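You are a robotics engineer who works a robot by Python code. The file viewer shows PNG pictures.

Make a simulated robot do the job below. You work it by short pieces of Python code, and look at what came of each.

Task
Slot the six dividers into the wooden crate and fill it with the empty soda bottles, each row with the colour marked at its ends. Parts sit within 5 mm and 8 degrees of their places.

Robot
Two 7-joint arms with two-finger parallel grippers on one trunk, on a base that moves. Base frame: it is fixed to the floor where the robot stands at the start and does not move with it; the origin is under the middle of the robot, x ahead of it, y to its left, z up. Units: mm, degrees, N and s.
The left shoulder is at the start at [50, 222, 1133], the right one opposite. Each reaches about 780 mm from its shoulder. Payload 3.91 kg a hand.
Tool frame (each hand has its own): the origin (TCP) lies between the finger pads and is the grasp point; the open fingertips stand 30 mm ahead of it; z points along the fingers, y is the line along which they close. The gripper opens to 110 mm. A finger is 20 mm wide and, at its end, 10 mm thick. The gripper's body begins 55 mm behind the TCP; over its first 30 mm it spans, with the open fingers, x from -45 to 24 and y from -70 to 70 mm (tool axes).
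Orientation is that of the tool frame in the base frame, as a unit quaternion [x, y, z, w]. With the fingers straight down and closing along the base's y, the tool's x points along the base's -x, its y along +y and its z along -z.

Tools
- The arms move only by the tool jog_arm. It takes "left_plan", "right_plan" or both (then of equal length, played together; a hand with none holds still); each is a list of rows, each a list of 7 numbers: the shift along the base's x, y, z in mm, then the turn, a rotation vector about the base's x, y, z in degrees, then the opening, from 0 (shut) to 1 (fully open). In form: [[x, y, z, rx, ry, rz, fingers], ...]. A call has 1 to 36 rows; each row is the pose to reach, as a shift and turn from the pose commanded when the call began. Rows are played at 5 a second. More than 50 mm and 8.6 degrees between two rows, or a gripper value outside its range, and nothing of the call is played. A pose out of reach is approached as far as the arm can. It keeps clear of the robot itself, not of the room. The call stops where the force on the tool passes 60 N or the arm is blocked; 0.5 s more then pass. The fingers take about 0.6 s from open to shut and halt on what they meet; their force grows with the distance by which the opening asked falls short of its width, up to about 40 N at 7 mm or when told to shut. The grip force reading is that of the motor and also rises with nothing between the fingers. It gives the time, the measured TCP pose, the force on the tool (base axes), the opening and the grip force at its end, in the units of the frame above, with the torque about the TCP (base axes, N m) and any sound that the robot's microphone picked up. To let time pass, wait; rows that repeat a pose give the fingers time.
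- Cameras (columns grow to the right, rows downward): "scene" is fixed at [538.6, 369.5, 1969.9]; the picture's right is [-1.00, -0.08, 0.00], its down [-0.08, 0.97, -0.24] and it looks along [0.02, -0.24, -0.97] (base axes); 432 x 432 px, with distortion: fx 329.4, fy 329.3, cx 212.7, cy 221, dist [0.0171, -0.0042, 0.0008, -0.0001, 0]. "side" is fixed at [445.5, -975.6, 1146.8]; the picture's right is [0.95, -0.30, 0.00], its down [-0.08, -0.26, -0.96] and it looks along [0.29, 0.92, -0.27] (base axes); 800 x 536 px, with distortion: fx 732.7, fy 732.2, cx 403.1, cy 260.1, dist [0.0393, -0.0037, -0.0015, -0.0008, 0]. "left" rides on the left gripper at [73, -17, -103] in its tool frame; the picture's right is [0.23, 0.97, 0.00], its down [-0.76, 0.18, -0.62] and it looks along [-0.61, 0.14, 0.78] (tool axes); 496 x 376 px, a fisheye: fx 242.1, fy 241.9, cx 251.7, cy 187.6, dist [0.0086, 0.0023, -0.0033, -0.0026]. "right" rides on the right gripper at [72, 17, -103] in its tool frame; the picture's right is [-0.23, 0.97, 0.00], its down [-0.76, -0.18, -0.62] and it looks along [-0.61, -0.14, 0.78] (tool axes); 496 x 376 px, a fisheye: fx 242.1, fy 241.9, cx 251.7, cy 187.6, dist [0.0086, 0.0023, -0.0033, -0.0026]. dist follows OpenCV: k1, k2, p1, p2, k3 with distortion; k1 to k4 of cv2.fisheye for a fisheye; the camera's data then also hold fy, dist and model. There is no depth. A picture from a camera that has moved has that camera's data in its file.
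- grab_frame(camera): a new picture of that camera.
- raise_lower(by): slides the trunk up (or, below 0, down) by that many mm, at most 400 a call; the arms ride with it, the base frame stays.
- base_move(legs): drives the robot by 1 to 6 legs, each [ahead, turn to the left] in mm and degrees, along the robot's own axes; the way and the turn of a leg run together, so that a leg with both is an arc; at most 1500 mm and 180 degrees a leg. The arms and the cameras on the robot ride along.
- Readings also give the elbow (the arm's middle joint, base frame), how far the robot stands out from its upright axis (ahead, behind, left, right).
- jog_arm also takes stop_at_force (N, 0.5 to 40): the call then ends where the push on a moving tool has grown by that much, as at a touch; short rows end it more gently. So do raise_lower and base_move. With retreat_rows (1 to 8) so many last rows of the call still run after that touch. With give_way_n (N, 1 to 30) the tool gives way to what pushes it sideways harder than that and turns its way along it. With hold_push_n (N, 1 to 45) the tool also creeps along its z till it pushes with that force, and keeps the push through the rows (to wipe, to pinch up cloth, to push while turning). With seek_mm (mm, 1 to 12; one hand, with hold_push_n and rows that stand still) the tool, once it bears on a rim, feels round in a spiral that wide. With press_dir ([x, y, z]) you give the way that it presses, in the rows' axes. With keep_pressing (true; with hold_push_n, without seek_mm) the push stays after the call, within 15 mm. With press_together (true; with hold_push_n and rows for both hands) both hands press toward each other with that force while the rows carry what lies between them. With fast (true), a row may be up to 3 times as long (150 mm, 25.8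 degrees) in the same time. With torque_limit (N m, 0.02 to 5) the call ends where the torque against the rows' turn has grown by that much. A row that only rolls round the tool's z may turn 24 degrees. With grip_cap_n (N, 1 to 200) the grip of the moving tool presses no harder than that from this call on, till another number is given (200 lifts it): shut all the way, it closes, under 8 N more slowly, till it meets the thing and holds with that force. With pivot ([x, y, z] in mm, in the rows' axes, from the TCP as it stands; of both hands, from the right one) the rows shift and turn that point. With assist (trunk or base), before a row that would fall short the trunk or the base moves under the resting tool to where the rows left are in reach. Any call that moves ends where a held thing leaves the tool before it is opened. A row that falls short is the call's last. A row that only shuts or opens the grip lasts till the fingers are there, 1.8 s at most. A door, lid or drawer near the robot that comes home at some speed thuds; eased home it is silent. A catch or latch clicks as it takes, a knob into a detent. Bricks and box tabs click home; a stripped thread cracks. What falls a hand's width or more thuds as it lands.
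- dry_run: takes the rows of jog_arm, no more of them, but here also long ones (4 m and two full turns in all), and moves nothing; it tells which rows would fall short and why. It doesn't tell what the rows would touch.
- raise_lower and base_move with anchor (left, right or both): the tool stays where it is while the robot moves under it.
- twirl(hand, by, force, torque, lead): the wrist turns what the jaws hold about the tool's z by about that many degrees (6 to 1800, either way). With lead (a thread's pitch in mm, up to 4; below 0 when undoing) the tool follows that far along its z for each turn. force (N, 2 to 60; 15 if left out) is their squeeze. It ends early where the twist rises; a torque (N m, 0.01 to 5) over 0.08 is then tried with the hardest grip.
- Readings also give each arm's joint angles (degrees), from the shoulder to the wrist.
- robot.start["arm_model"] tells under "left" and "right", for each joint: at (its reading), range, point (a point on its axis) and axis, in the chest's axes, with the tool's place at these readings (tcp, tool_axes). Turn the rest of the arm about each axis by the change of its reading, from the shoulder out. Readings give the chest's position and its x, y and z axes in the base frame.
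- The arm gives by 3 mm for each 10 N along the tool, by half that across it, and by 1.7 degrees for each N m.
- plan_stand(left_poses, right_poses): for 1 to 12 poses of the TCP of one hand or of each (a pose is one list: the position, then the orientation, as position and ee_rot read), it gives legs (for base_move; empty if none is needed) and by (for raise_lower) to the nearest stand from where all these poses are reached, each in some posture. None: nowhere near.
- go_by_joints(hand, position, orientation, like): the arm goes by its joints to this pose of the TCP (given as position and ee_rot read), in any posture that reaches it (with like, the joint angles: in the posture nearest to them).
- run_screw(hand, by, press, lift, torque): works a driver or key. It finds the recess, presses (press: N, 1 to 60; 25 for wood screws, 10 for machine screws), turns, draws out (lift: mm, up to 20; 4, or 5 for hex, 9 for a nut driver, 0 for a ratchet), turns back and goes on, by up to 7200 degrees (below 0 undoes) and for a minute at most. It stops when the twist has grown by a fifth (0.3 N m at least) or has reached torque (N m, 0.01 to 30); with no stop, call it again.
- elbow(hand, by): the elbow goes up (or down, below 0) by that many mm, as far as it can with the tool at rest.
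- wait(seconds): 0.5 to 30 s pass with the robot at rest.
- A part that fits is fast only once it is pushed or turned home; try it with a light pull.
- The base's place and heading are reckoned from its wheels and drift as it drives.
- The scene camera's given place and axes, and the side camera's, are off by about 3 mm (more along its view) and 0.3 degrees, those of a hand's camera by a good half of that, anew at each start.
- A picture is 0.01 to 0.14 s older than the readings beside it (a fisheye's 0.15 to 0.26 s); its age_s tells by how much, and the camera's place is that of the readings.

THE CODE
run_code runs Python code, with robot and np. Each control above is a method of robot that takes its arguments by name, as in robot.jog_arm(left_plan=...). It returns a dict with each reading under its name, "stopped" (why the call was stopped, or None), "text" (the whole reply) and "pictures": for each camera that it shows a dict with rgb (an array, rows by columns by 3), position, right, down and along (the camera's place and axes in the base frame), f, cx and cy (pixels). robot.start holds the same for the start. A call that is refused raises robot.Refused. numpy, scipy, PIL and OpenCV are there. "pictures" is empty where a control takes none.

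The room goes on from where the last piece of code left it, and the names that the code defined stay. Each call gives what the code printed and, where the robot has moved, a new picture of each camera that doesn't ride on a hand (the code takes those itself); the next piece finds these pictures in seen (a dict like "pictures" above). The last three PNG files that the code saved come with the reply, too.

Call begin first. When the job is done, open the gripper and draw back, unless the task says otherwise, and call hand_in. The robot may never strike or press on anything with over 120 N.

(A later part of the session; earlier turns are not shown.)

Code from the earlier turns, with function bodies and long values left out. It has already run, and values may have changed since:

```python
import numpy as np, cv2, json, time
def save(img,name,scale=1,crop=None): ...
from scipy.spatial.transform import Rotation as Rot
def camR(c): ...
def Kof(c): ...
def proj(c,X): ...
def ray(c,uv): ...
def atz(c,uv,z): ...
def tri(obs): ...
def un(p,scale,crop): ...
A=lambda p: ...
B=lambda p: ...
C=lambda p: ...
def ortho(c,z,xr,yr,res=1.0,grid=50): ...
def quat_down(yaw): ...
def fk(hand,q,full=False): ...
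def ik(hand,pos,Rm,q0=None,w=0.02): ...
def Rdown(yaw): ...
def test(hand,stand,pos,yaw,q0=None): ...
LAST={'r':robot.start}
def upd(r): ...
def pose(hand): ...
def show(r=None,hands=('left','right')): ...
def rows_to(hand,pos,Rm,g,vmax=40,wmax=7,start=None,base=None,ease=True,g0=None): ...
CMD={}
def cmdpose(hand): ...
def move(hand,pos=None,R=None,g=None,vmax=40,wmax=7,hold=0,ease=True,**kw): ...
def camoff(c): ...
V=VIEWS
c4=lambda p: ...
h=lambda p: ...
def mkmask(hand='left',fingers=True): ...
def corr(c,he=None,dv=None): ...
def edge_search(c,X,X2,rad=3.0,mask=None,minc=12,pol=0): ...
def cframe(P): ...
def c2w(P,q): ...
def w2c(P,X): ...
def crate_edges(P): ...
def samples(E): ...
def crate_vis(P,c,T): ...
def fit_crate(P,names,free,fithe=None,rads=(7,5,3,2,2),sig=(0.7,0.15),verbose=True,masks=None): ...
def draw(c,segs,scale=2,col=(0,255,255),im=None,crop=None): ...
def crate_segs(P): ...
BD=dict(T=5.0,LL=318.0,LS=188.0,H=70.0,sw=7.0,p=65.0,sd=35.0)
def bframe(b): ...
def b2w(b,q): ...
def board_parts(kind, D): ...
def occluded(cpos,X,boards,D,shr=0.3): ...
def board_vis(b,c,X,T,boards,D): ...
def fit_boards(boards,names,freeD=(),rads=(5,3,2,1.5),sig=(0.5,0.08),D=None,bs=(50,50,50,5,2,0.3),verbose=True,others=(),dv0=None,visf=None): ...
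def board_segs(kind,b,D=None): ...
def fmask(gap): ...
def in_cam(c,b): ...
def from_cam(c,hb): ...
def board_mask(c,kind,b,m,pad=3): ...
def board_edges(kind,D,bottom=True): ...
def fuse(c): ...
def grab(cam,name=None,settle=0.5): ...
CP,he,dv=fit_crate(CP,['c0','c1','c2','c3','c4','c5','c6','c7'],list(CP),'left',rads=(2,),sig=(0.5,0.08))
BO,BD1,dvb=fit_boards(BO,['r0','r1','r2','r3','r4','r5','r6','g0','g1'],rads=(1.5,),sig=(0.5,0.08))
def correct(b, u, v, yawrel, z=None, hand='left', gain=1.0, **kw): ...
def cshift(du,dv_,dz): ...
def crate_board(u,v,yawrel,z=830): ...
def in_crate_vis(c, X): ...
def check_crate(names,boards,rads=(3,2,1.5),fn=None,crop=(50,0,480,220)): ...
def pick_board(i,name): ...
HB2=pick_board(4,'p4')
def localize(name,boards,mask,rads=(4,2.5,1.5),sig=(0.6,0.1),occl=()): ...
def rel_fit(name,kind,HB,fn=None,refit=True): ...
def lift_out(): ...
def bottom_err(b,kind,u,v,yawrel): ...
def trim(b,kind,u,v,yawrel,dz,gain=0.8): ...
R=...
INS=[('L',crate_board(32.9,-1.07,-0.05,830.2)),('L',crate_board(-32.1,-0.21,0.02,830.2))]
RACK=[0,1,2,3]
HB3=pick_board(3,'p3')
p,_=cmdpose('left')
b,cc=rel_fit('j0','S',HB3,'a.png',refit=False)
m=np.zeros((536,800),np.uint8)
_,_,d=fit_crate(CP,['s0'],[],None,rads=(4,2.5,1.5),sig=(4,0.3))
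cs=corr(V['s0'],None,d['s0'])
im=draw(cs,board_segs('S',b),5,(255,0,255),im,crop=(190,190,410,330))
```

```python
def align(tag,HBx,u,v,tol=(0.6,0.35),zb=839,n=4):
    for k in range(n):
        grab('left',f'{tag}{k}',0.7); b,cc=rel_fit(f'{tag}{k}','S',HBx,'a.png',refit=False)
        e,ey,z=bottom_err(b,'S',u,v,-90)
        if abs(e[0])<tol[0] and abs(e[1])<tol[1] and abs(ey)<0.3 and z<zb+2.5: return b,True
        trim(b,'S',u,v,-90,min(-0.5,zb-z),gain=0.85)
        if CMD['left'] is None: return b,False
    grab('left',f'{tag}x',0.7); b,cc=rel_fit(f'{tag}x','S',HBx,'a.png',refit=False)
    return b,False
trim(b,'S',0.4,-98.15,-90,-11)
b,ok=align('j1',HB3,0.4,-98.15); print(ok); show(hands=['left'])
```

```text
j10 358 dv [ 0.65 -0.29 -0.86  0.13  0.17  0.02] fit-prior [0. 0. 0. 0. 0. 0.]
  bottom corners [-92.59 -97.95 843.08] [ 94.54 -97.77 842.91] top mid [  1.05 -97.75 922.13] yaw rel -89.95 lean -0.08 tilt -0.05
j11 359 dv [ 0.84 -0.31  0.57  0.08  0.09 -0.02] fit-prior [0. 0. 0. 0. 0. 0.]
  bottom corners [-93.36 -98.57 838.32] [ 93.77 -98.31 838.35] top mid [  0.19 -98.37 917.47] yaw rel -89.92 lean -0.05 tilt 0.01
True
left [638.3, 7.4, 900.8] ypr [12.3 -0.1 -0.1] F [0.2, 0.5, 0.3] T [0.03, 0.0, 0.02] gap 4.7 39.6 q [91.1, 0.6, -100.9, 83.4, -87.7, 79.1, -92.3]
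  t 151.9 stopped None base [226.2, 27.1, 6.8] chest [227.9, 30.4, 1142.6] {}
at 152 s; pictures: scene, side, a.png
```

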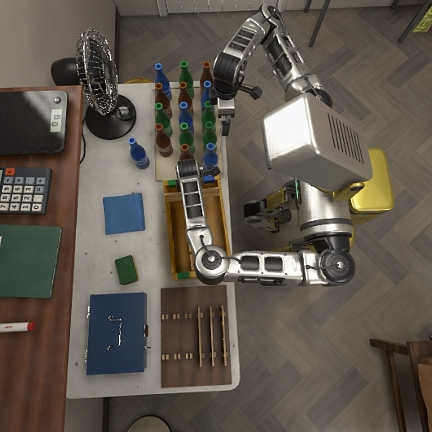

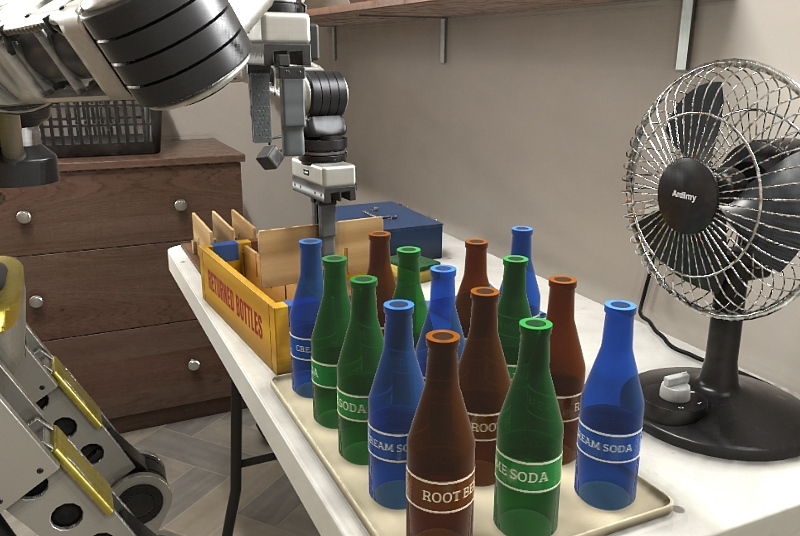

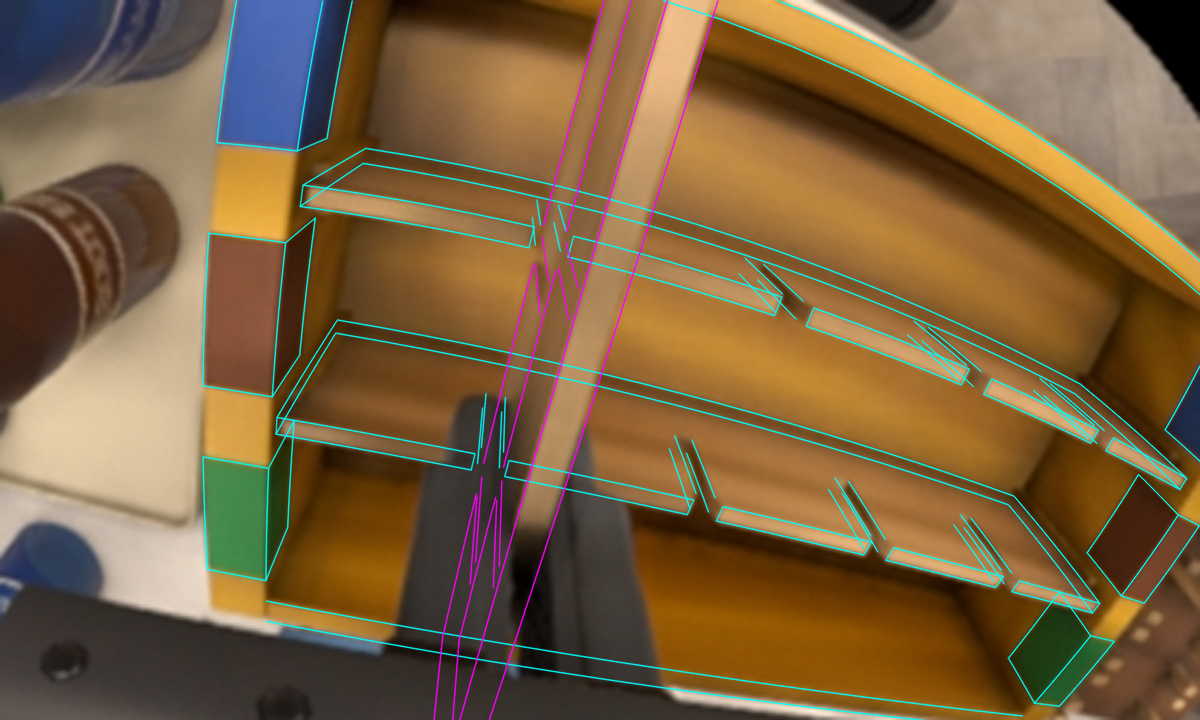

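```python
def down(dz,v=3,f=4):
    p,_=cmdpose('left'); r=move('left',p+[0,0,-dz],vmax=v,ease=False,stop_at_force=f); show(hands=['left']); return not r['stopped']
def insert_short(tag,HBx,u,v):
    if not down(42,2.5,4): return False
    b,ok=align(tag,HBx,u,v,zb=795,n=2)
    if CMD['left'] is None: return False
    z=bottom_err(b,'S',u,v,-90)[2]
    if not down(z-759,2.5,6): return False
    down(16,1.2,5)
    grab('left',tag+'e',0.6); b,cc=rel_fit(tag+'e','S',HBx,'a.png',refit=False)
    return b[2]<832.5
ok=insert_short('j2',HB3,0.4,-98.15); print(ok)
```

```text
left [639.9, 7.8, 861.4] ypr [12.3  0.  -0.1] F [-0.3, -0.2, -0.1] T [0.01, 0.04, -0.03] gap 4.7 40.4 q [86.9, -0.4, -104.0, 81.1, -90.9, 75.6, -93.0]
  t 155.7 stopped None base [226.2, 27.1, 6.8] chest [227.7, 30.4, 1142.6] {}
j20 300 dv [ 0.4  -0.09 -0.35  0.07  0.14 -0.01] fit-prior [0. 0. 0. 0. 0. 0.]
  bottom corners [-92.58 -98.4  797.61] [ 94.55 -98.2  797.1 ] top mid [  1.2  -98.27 876.48] yaw rel -89.94 lean -0.02 tilt -0.16
left [639.4, 9.3, 820.6] ypr [12.3  0.1 -0.1] F [0.2, -0.5, -0.8] T [-0.04, 0.0, -0.01] gap 4.7 39.7 q [82.8, -1.3, -106.8, 78.3, -93.9, 72.2, -93.6]
  t 159.9 stopped None base [226.2, 27.1, 6.8] chest [227.9, 30.4, 1142.6] {}
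!! left stopped: stopped in row 10 (left hand): the force on the tool changed by as much as was asked; the commanded pose now lies on the row's line, as far along as the tool got at [640.    8.6 815.4] aim [638.57   8.02 806.65] F [-1.0, 0.8, -0.2]
left [640.0, 8.6, 815.4] ypr [12.3  0.  -0.2] F [-1.0, 0.8, -0.2] T [0.0, 0.03, -0.03] gap 4.7 40.3 q [82.1, -1.6, -107.2, 77.6, -94.3, 71.7, -93.8]
  t 162.4 stopped stopped in row 10 (left hand): the force on the tool changed by as much as was asked; the commanded pose now lies on the row's line, as far along as the tool got base [226.2, 27.1, 6.8] chest [227.8, 30.4, 1142.6] {}
j2e 187 dv [-0.21 -0.19 -0.17  0.03  0.1  -0.02] fit-prior [0. 0. 0. 0. 0. 0.]
  bottom corners [-93.   -98.49 752.35] [ 94.13 -98.24 752.31] top mid [  0.58 -98.09 831.46] yaw rel -89.92 lean -0.20 tilt -0.01
True
at 163 s; pictures: scene, side, a.png
```

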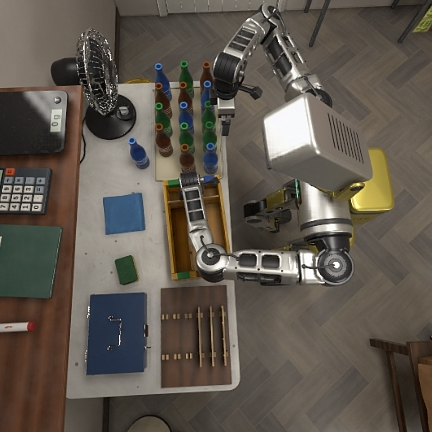

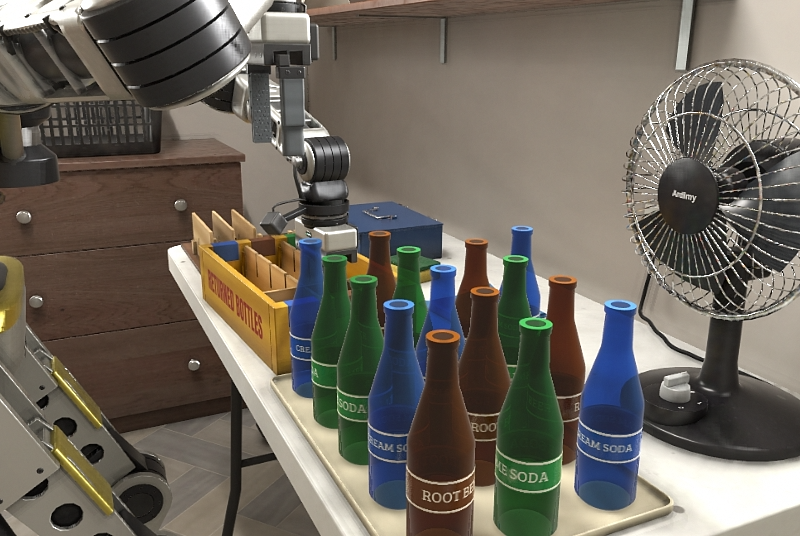

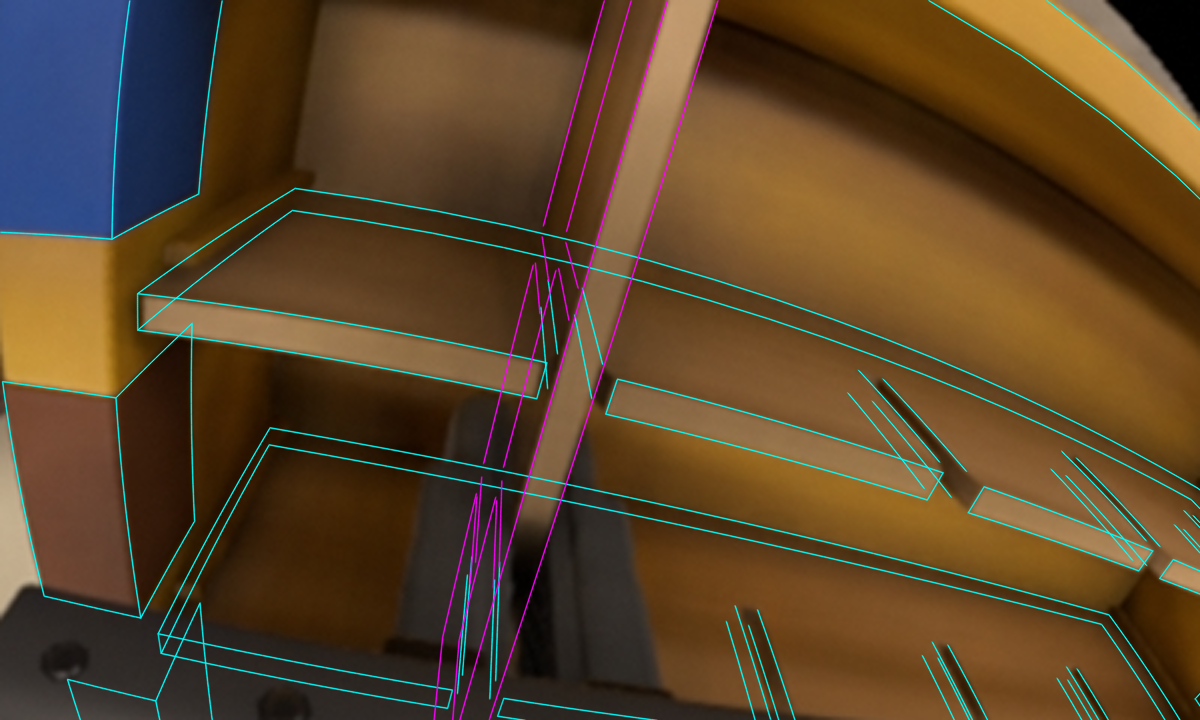

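```python
def release_up():
    move('left',g=22/110,hold=3)
    p,_=cmdpose('left'); move('left',p+[0,0,90],CP['a'],vmax=20)
def fetch_short(i,v,tag):
    move('left',c2w(CP,(0,150,920)),50,vmax=40)
    hb=pick_board(i,tag+'p'); RACK.remove(i)
    lift_out()
    move('left',c2w(CP,(0,max(v,120),935)),50,vmax=35)
    move('left',c2w(CP,(1,v,930)),CP['a'],vmax=30)
    p,_=cmdpose('left'); move('left',p+[0,0,-18],vmax=6)
    b,ok=align(tag+'a',hb,0.4,v); show(hands=['left'])
    return hb,ok
release_up(); RACK=[0,1,2]
INS.append(('S',crate_board(0.5,-98.15,-90,830.3)))
HB4,ok=fetch_short(2,-33.15,'m'); print(ok)
```

```text
{'mpa': array([ 0.16, -0.35, -1.28, -0.09,  0.12,  0.08])}
left [568.2, 475.9, 814.3] ypr [97.4 -0.1  0.1] F [0.6, 0.4, 0.0] T [0.0, -0.02, 0.04] gap 4.5 39.7 q [83.1, 73.1, -109.1, 98.8, -96.4, 65.2, -62.3]
  t 175.7 stopped None base [226.2, 27.1, 6.8] chest [226.9, 29.8, 1144.2] {}
{'mpb': array([ 1.7 , -0.46,  3.77,  0.03, -0.11,  0.09])}
HB [ -0.31   0.99 118.42] [-18.81 164.84  58.1 ] first [ -0.58   3.32 116.2 ] [-18.92 164.71  57.91]
ma0 422 dv [-0.53  0.65  0.22 -0.1   0.11 -0.05] fit-prior [0. 0. 0. 0. 0. 0.]
  bottom corners [-92.97 -32.03 844.55] [ 94.16 -31.54 843.37] top mid [  1.1  -31.92 923.09] yaw rel -89.85 lean 0.10 tilt -0.36
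ma1 404 dv [ 0.03  1.08 -0.14 -0.02  0.15 -0.09] fit-prior [0. 0. 0. 0. 0. 0.]
  bottom corners [-94.25 -32.96 838.86] [ 92.87 -33.97 837.49] top mid [ -0.11 -33.61 917.3 ] yaw rel -90.31 lean 0.10 tilt -0.42
ma2 404 dv [-0.29  0.3   0.48 -0.07  0.13  0.  ] fit-prior [0. 0. 0. 0. 0. 0.]
  bottom corners [-92.77 -32.82 838.6 ] [ 94.36 -32.12 837.37] top mid [  1.32 -32.63 917.11] yaw rel -89.78 lean 0.12 tilt -0.38
ma3 408 dv [ 0.39  0.43  0.66 -0.04  0.15 -0.08] fit-prior [0. 0. 0. 0. 0. 0.]
  bottom corners [-92.92 -33.04 837.36] [ 94.2  -33.97 836.28] top mid [  1.1  -33.67 915.95] yaw rel -90.29 lean 0.12 tilt -0.33
max 403 dv [ 0.5   0.53  0.45 -0.08  0.11 -0.05] fit-prior [0. 0. 0. 0. 0. 0.]
  bottom corners [-92.96 -33.83 837.28] [ 94.17 -33.11 836.04] top mid [  1.13 -33.66 915.79] yaw rel -89.78 lean 0.13 tilt -0.38
left [623.1, 70.6, 903.3] ypr [12.3  0.1  0.1] F [-0.1, -0.2, -0.4] T [-0.02, 0.02, -0.01] gap 4.5 40.2 q [87.7, 13.2, -98.0, 95.9, -93.0, 81.8, -91.8]
  t 191.1 stopped None base [226.2, 27.1, 6.8] chest [228.3, 30.1, 1153.1] {}
False
at 191 s; pictures: scene, side, b.png, a.png
```

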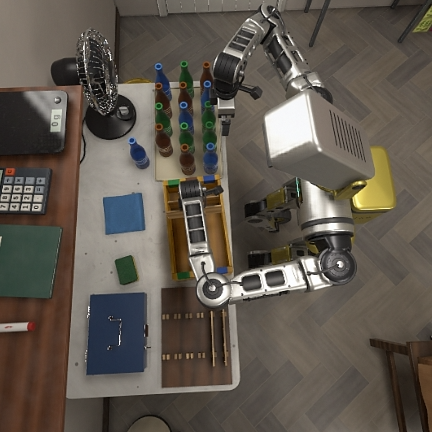

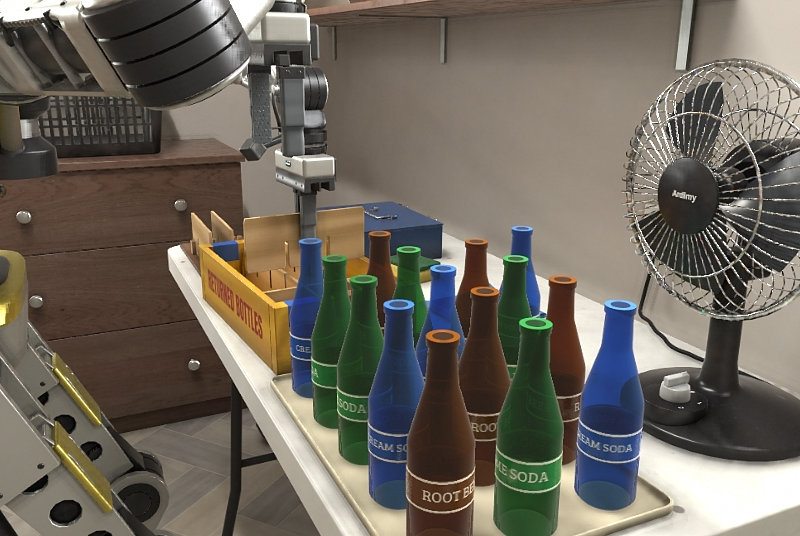

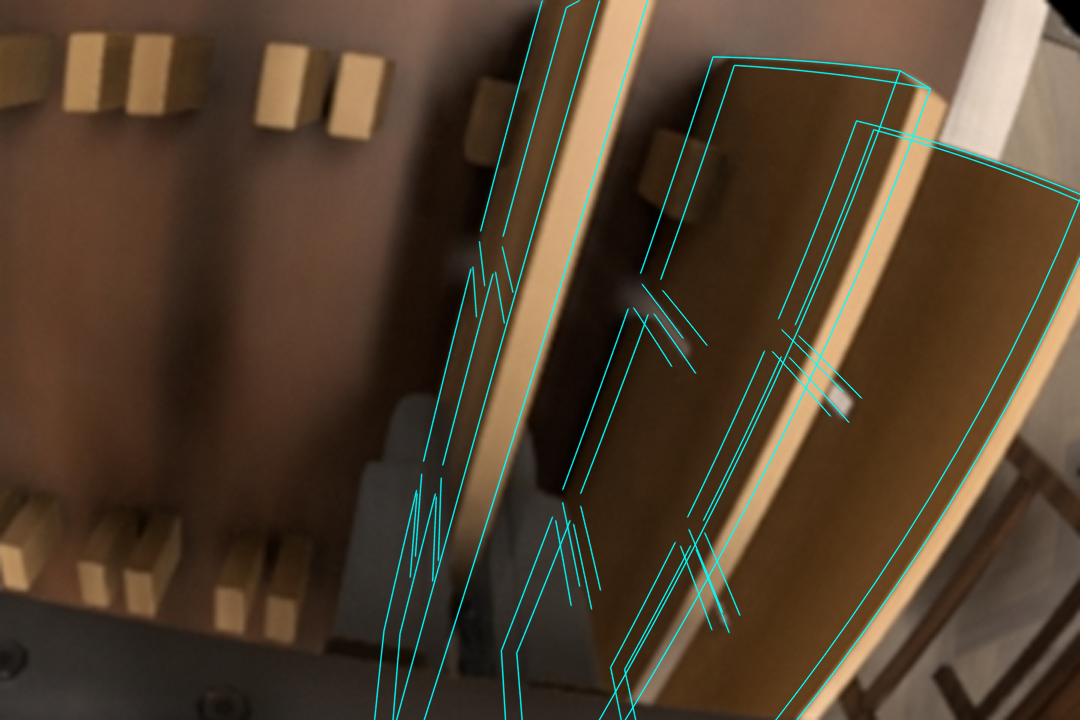

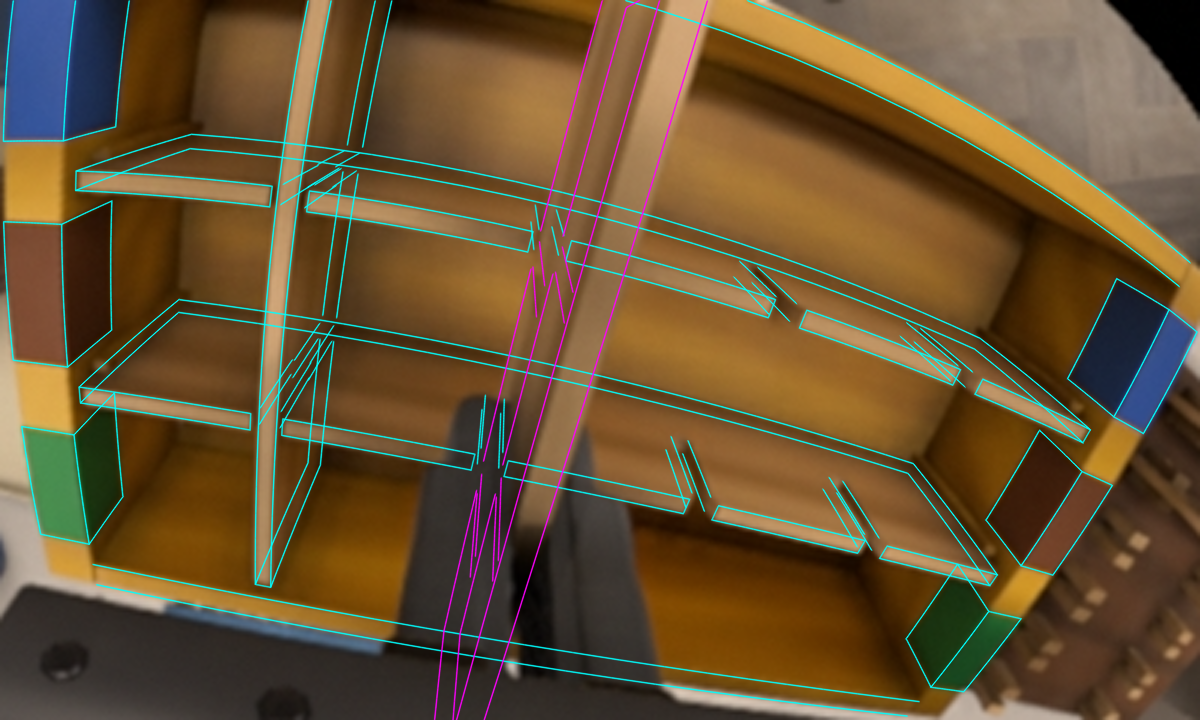

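```python
def score(c,boards,mask):
    s=0
    for k,b in boards:
        x,d,t=samples(board_edges(k,BD)); xw=b2w(b,x); uv,nn,ok=edge_search(c,xw,b2w(b,x+d*0.5),2.0,mask); ok&=board_vis(b,c,x,t,boards,BD)
        e=((proj(c,xw)-uv)*nn).sum(1); s+=np.exp(-(e[ok]/0.5)**2).sum()
    return s
def inhand(name,idx,i):
    rest=[BO[j] for j in idx]; c=V[name]; best=None
    cand=[(score(corr(c,None,np.array([dx,dy,dz,0,0,0.])),rest,c['mask']),dx,dy,dz) for dx in np.arange(-1.5,2.6,0.5) for dy in(0.5,) for dz in np.arange(-3,3.1,1)]
    cand.sort(reverse=True)
    for s,dx,dy,dz in cand[:3]:
        Bg,_,dg=fit_boards(rest,[name],bs=(0.15,0.15,0.05,0.03,0.1,0.01),sig=(1,0.15),rads=(1.5,1.5,1.5),verbose=False,dv0={name:np.array([dx,dy,dz,0,0,0.])})
        cc=corr(c,None,dg[name]); sc=score(cc,Bg,c['mask']); print('  ',round(s),round(sc),dg[name])
        if best is None or sc>best[0]: best=(sc,cc,Bg)
    sc,cc,Bg=best
    save(draw(cc,sum([board_segs(k,b) for k,b in Bg],[]),3,crop=(100,0,460,240)),'b.png')
    hb=in_cam(cc,Bg[idx.index(i)][1]); print('HB',hb[0],Rot.from_matrix(hb[1]).as_rotvec()*57.3); return hb
HB4=inhand('mpb',[0,1,2],2)
b,cc=rel_fit('max','S',HB4,'a.png',refit=False)
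```

```text
48 77 [ 2.28 -0.17 -1.26 -0.03  0.11  0.12]
   38 77 [ 2.25 -0.19 -1.3  -0.02  0.11  0.12]
   28 77 [ 2.22 -0.2  -1.31 -0.02  0.11  0.12]
HB [ -0.26   3.99 114.43] [-18.66 164.58  58.03]
max 403 dv [ 0.5   0.53  0.45 -0.08  0.11 -0.05] fit-prior [0. 0. 0. 0. 0. 0.]
  bottom corners [-93.06 -34.2  842.22] [ 94.07 -33.54 841.06] top mid [  0.99 -33.65 920.77] yaw rel -89.80 lean -0.16 tilt -0.35
at 191 s; pictures: b.png, a.png
```

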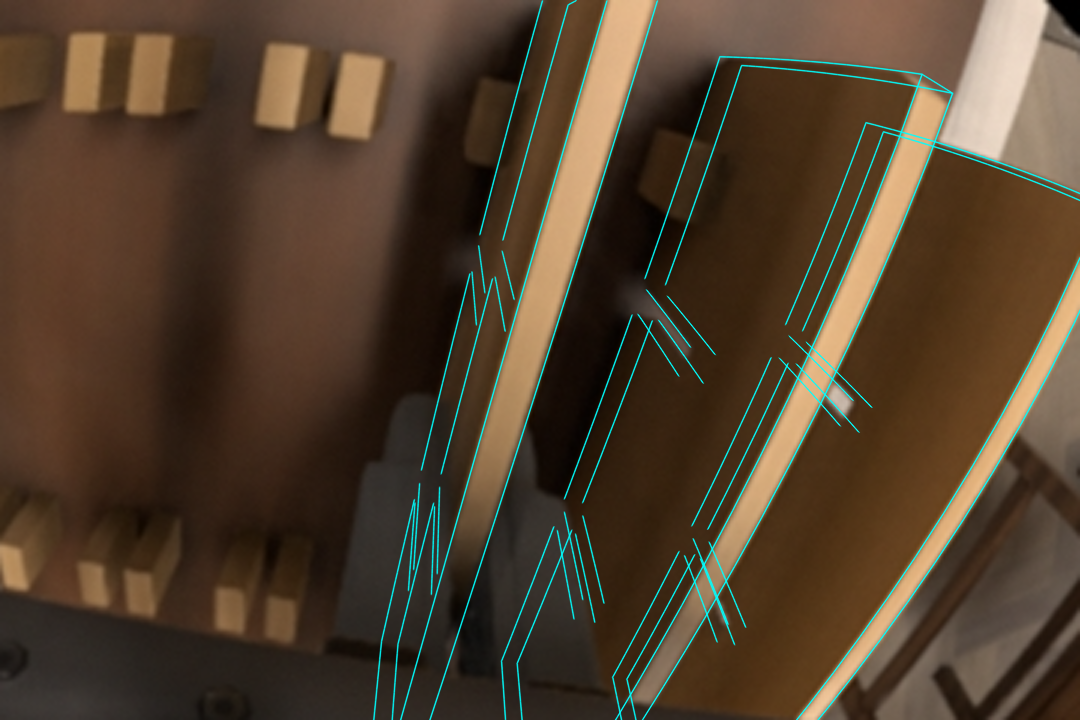

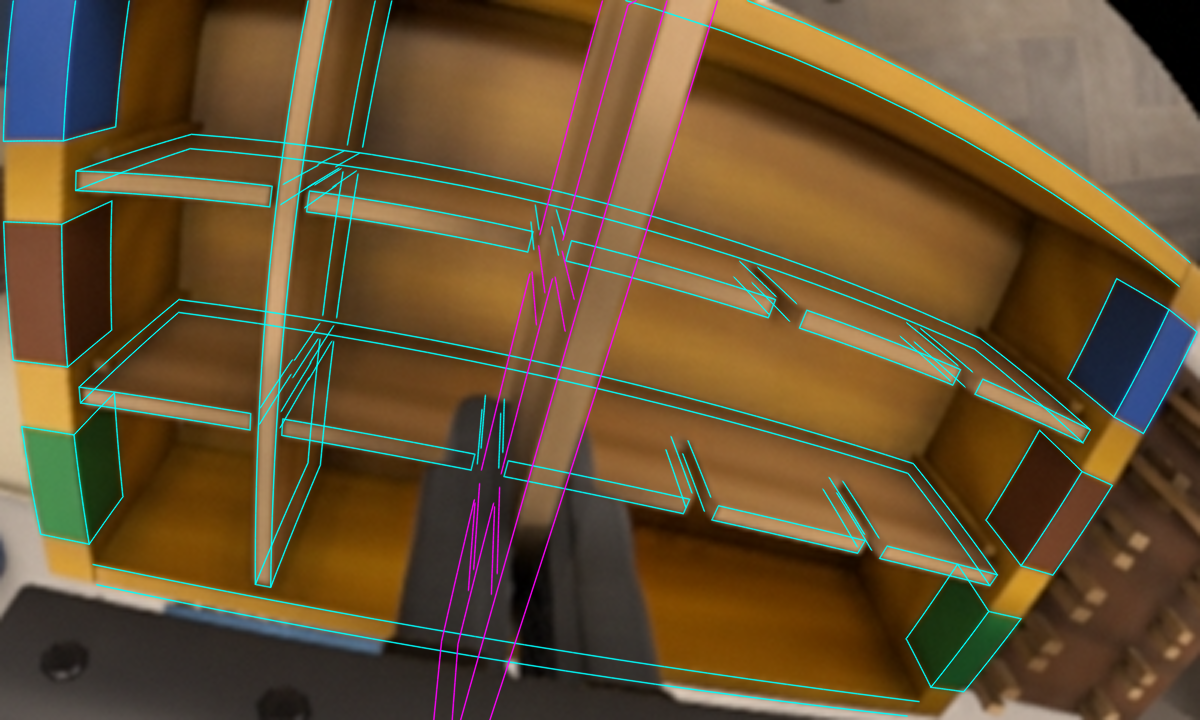

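```python
def trim(b,kind,u,v,yawrel,dz,gain=0.8):
    e,ey,zb=bottom_err(b,kind,u,v,yawrel); p,R=cmdpose('left')
    if abs(ey)<0.35: ey=0
    return move('left',p+cshift(-e[0]*gain,-e[1]*gain,dz),Rot.from_euler('z',-ey*0.5,degrees=True).as_matrix()@R,vmax=2,ease=False,stop_at_force=3)
def align(tag,HBx,u,v,tol=(0.7,0.45),zb=839,n=4):
    for k in range(n):
        grab('left',f'{tag}{k}',0.7); b,cc=rel_fit(f'{tag}{k}','S',HBx,'a.png',refit=False)
        e,ey,z=bottom_err(b,'S',u,v,-90)
        if abs(e[0])<tol[0] and abs(e[1])<tol[1] and abs(ey)<0.4 and z<zb+2.5: return b,True
        trim(b,'S',u,v,-90,min(-0.5,zb-z),gain=0.65)
        if CMD['left'] is None: return b,False
    grab('left',f'{tag}x',0.7); b,cc=rel_fit(f'{tag}x','S',HBx,'a.png',refit=False)
    return b,False
b,ok=align('m2',HB4,0.4,-33.15); print(ok)
if ok: ok=insert_short('m3',HB4,0.4,-33.15); print(ok)
```

```text
m20 404 dv [ 0.49  0.5   0.41 -0.08  0.14 -0.05] fit-prior [0. 0. 0. 0. 0. 0.]
  bottom corners [-93.04 -34.21 842.19] [ 94.09 -33.56 841.14] top mid [  0.97 -33.67 920.8 ] yaw rel -89.80 lean -0.15 tilt -0.32
m21 402 dv [-0.01  1.11 -0.05 -0.04  0.13 -0.02] fit-prior [0. 0. 0. 0. 0. 0.]
  bottom corners [-93.24 -34.05 840.51] [ 93.89 -33.4  839.43] top mid [  0.78 -33.52 919.1 ] yaw rel -89.80 lean -0.15 tilt -0.33
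m22 405 dv [-0.6   0.44  0.05 -0.09  0.18 -0.02] fit-prior [0. 0. 0. 0. 0. 0.]
  bottom corners [-93.04 -33.96 839.19] [ 94.08 -33.34 838.12] top mid [  0.97 -33.44 917.78] yaw rel -89.81 lean -0.15 tilt -0.33
m23 404 dv [-0.65  0.66  0.48 -0.06  0.17 -0.05] fit-prior [0. 0. 0. 0. 0. 0.]
  bottom corners [-92.99 -33.98 838.52] [ 94.14 -33.33 837.47] top mid [  1.02 -33.45 917.12] yaw rel -89.80 lean -0.14 tilt -0.32
m2x 402 dv [-0.61  0.7   0.52 -0.07  0.17 -0.05] fit-prior [0. 0. 0. 0. 0. 0.]
  bottom corners [-93.01 -33.96 838.51] [ 94.11 -33.31 837.42] top mid [  1.01 -33.43 917.1 ] yaw rel -89.80 lean -0.15 tilt -0.33
False
at 197 s; pictures: scene, side, a.png
```

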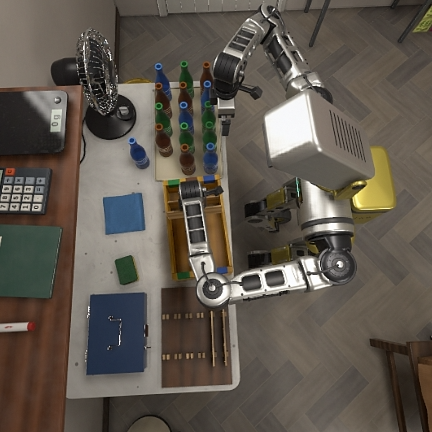

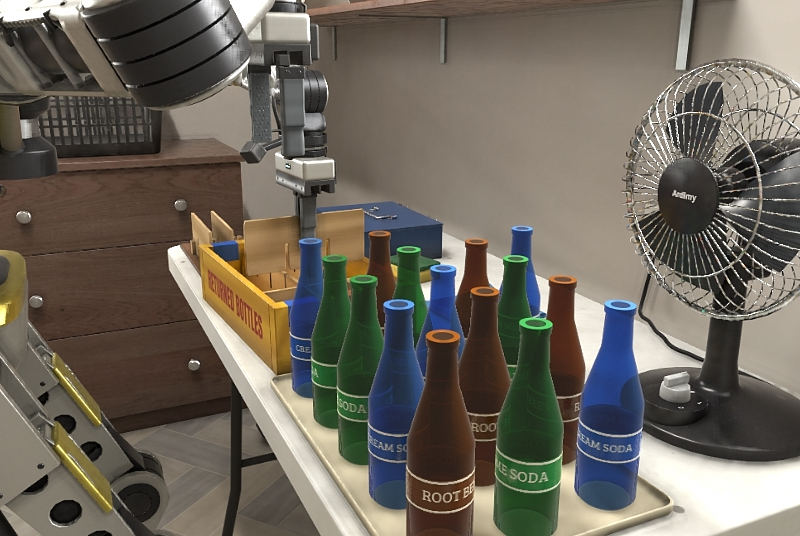

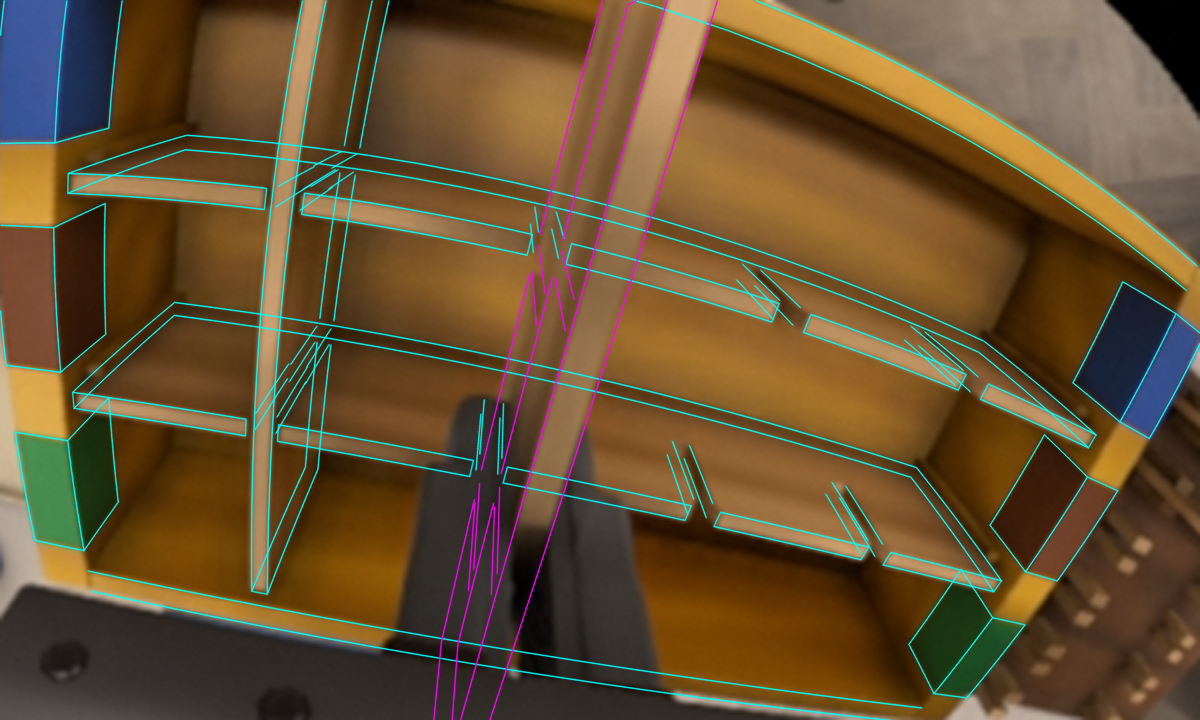

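```python
align.__defaults__=((0.8,0.6),839,4)
ok=insert_short('m3',HB4,0.4,-33.15); print(ok)
```

```text
left [623.9, 71.9, 857.5] ypr [12.3 -0.   0.1] F [-0.6, 0.1, -0.1] T [-0.01, 0.01, 0.02] gap 4.5 40.5 q [83.1, 12.7, -101.5, 93.9, -97.6, 77.7, -92.1]
  t 200.8 stopped None base [226.2, 27.1, 6.8] chest [228.3, 30.1, 1153.1] {}
m30 344 dv [ 0.07  0.07  0.97 -0.03  0.2  -0.04] fit-prior [0. 0. 0. 0. 0. 0.]
  bottom corners [-93.78 -32.09 795.55] [ 93.34 -31.46 794.34] top mid [  0.29 -31.59 874.08] yaw rel -89.80 lean -0.13 tilt -0.37
m31 349 dv [ 0.26  0.45 -0.29 -0.02  0.2  -0.  ] fit-prior [0. 0. 0. 0. 0. 0.]
  bottom corners [-93.93 -33.65 795.5 ] [ 93.19 -33.06 794.16] top mid [  0.2  -33.16 873.96] yaw rel -89.82 lean -0.14 tilt -0.41
left [623.8, 71.4, 823.4] ypr [12.3 -0.   0.1] F [-0.7, -0.6, 0.3] T [-0.02, -0.02, 0.02] gap 4.5 40.1 q [79.5, 11.5, -104.0, 90.8, -100.8, 74.5, -92.8]
  t 206.2 stopped None base [226.2, 27.1, 6.8] chest [228.3, 30.1, 1153.1] {}
!! left stopped: stopped in row 8 (left hand): the force on the tool changed by as much as was asked; the commanded pose now lies on the row's line, as far along as the tool got at [623.4  70.9 814.8] aim [624.19  70.64 806.57] F [-0.6, 1.1, -0.1]
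left [623.4, 70.9, 814.8] ypr [12.3 -0.1  0.1] F [-0.6, 1.1, -0.1] T [-0.01, -0.03, -0.02] gap 4.5 40.0 q [78.7, 11.1, -104.4, 89.9, -101.5, 73.8, -92.9]
  t 208.4 stopped stopped in row 8 (left hand): the force on the tool changed by as much as was asked; the commanded pose now lies on the row's line, as far along as the tool got base [226.2, 27.1, 6.8] chest [228.2, 30.1, 1153.1] {}
m3e 216 dv [-0.11  0.19  0.74 -0.04  0.15 -0.01] fit-prior [0. 0. 0. 0. 0. 0.]
  bottom corners [-93.33 -33.92 752.  ] [ 93.8  -33.14 751.5 ] top mid [  0.44 -33.35 830.88] yaw rel -89.76 lean -0.13 tilt -0.15
True
at 209 s; pictures: scene, side, a.png
```

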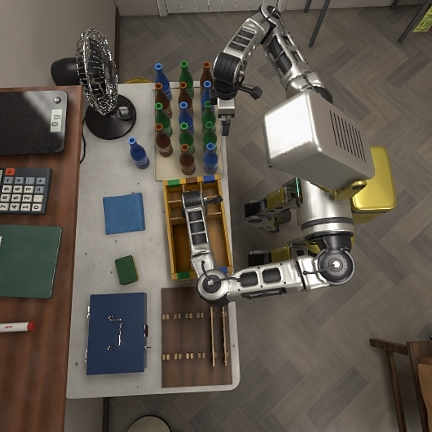

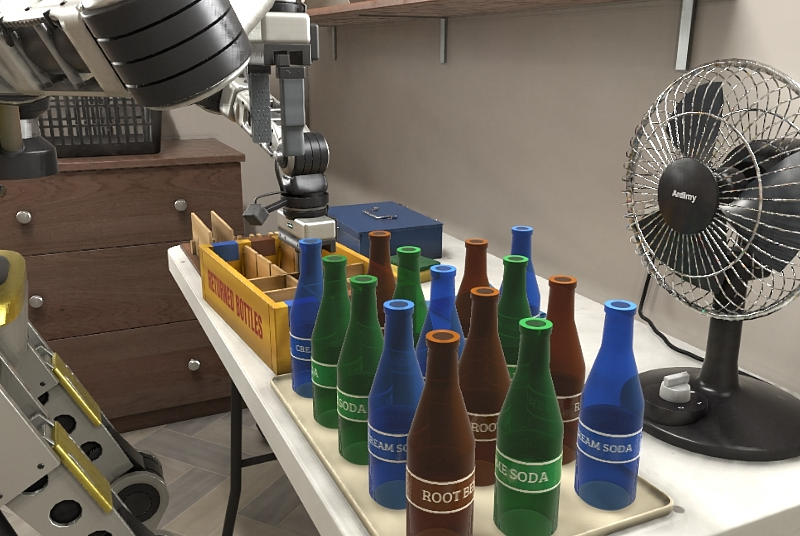

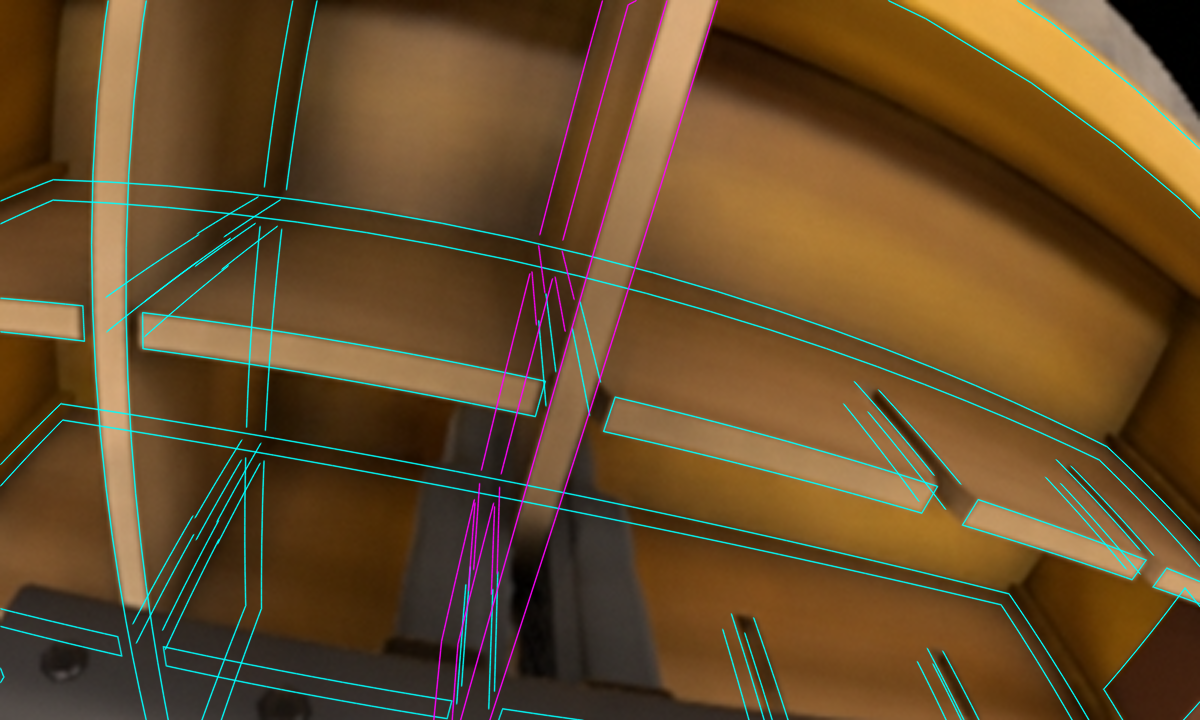

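```python
def pick_board(i,name):
    kind,b=BO[i]
    move('left',(b[0],b[1],885),90+b[3],g=22/110,hold=1)
    c=grab('left',name+'h',0.8); c['mask']=fmask(22)
    move('left',(b[0],b[1],813),vmax=10,stop_at_force=6)
    assert not LAST['r']['stopped']
    c=grab('left',name+'a',0.8); c['mask']=fmask(22)
    move('left',g=0,hold=5); show(hands=['left'])
    c=grab('left',name+'b',0.5); c['mask']=fmask(5)
    return inhand(name+'b',list(RACK),i)
release_up(); INS.append(('S',crate_board(0.5,-33.3,-89.9,830.3)))
print(RACK)
HB5,ok=fetch_short(1,31.85,'n'); print(ok)
```

```text
[0, 1]
left [529.1, 470.1, 812.8] ypr [97.4  0.1  0.2] F [-0.9, -0.5, 0.5] T [0.05, 0.04, 0.02] gap 4.2 40.1 q [73.4, 79.4, -100.9, 106.2, -101.1, 65.0, -60.3]
  t 222.1 stopped None base [226.2, 27.1, 6.8] chest [228.9, 28.5, 1154.1] {}
   33 47 [ 1.08  0.1  -0.27 -0.02 -0.07  0.11]
   26 47 [ 1.14  0.14 -0.14 -0.03 -0.06  0.11]
   25 46 [ 1.01  0.05 -0.42 -0.   -0.08  0.11]
HB [ -0.16   3.47 114.33] [-18.77 164.77  57.71]
na0 451 dv [-0.14  1.1   0.29 -0.11 -0.01 -0.04] fit-prior [0. 0. 0. 0. 0. 0.]
  bottom corners [-92.76  31.84 848.39] [ 94.37  31.85 848.03] top mid [  0.96  32.13 927.34] yaw rel -90.00 lean -0.21 tilt -0.11
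na1 437 dv [-0.3   0.99  0.63 -0.15  0.01 -0.09] fit-prior [0. 0. 0. 0. 0. 0.]
  bottom corners [-92.46  32.68 840.81] [ 94.67  32.7  840.67] top mid [  1.17  32.95 919.87] yaw rel -89.99 lean -0.19 tilt -0.04
na2 438 dv [-0.49  1.4  -0.6  -0.08  0.03 -0.07] fit-prior [0. 0. 0. 0. 0. 0.]
  bottom corners [-93.6   31.82 838.79] [ 93.54  31.85 838.5 ] top mid [  0.1   32.1  917.78] yaw rel -89.99 lean -0.19 tilt -0.09
left [610.3, 133.3, 901.6] ypr [12.2  0.2  0. ] F [1.1, 0.1, -0.5] T [-0.03, -0.01, 0.04] gap 4.2 40.1 q [83.6, 26.1, -94.3, 105.8, -97.3, 84.8, -94.6]
  t 235.3 stopped None base [226.2, 27.1, 6.8] chest [228.9, 28.5, 1153.6] {}
True
at 235 s; pictures: scene, side, b.png, a.png
```

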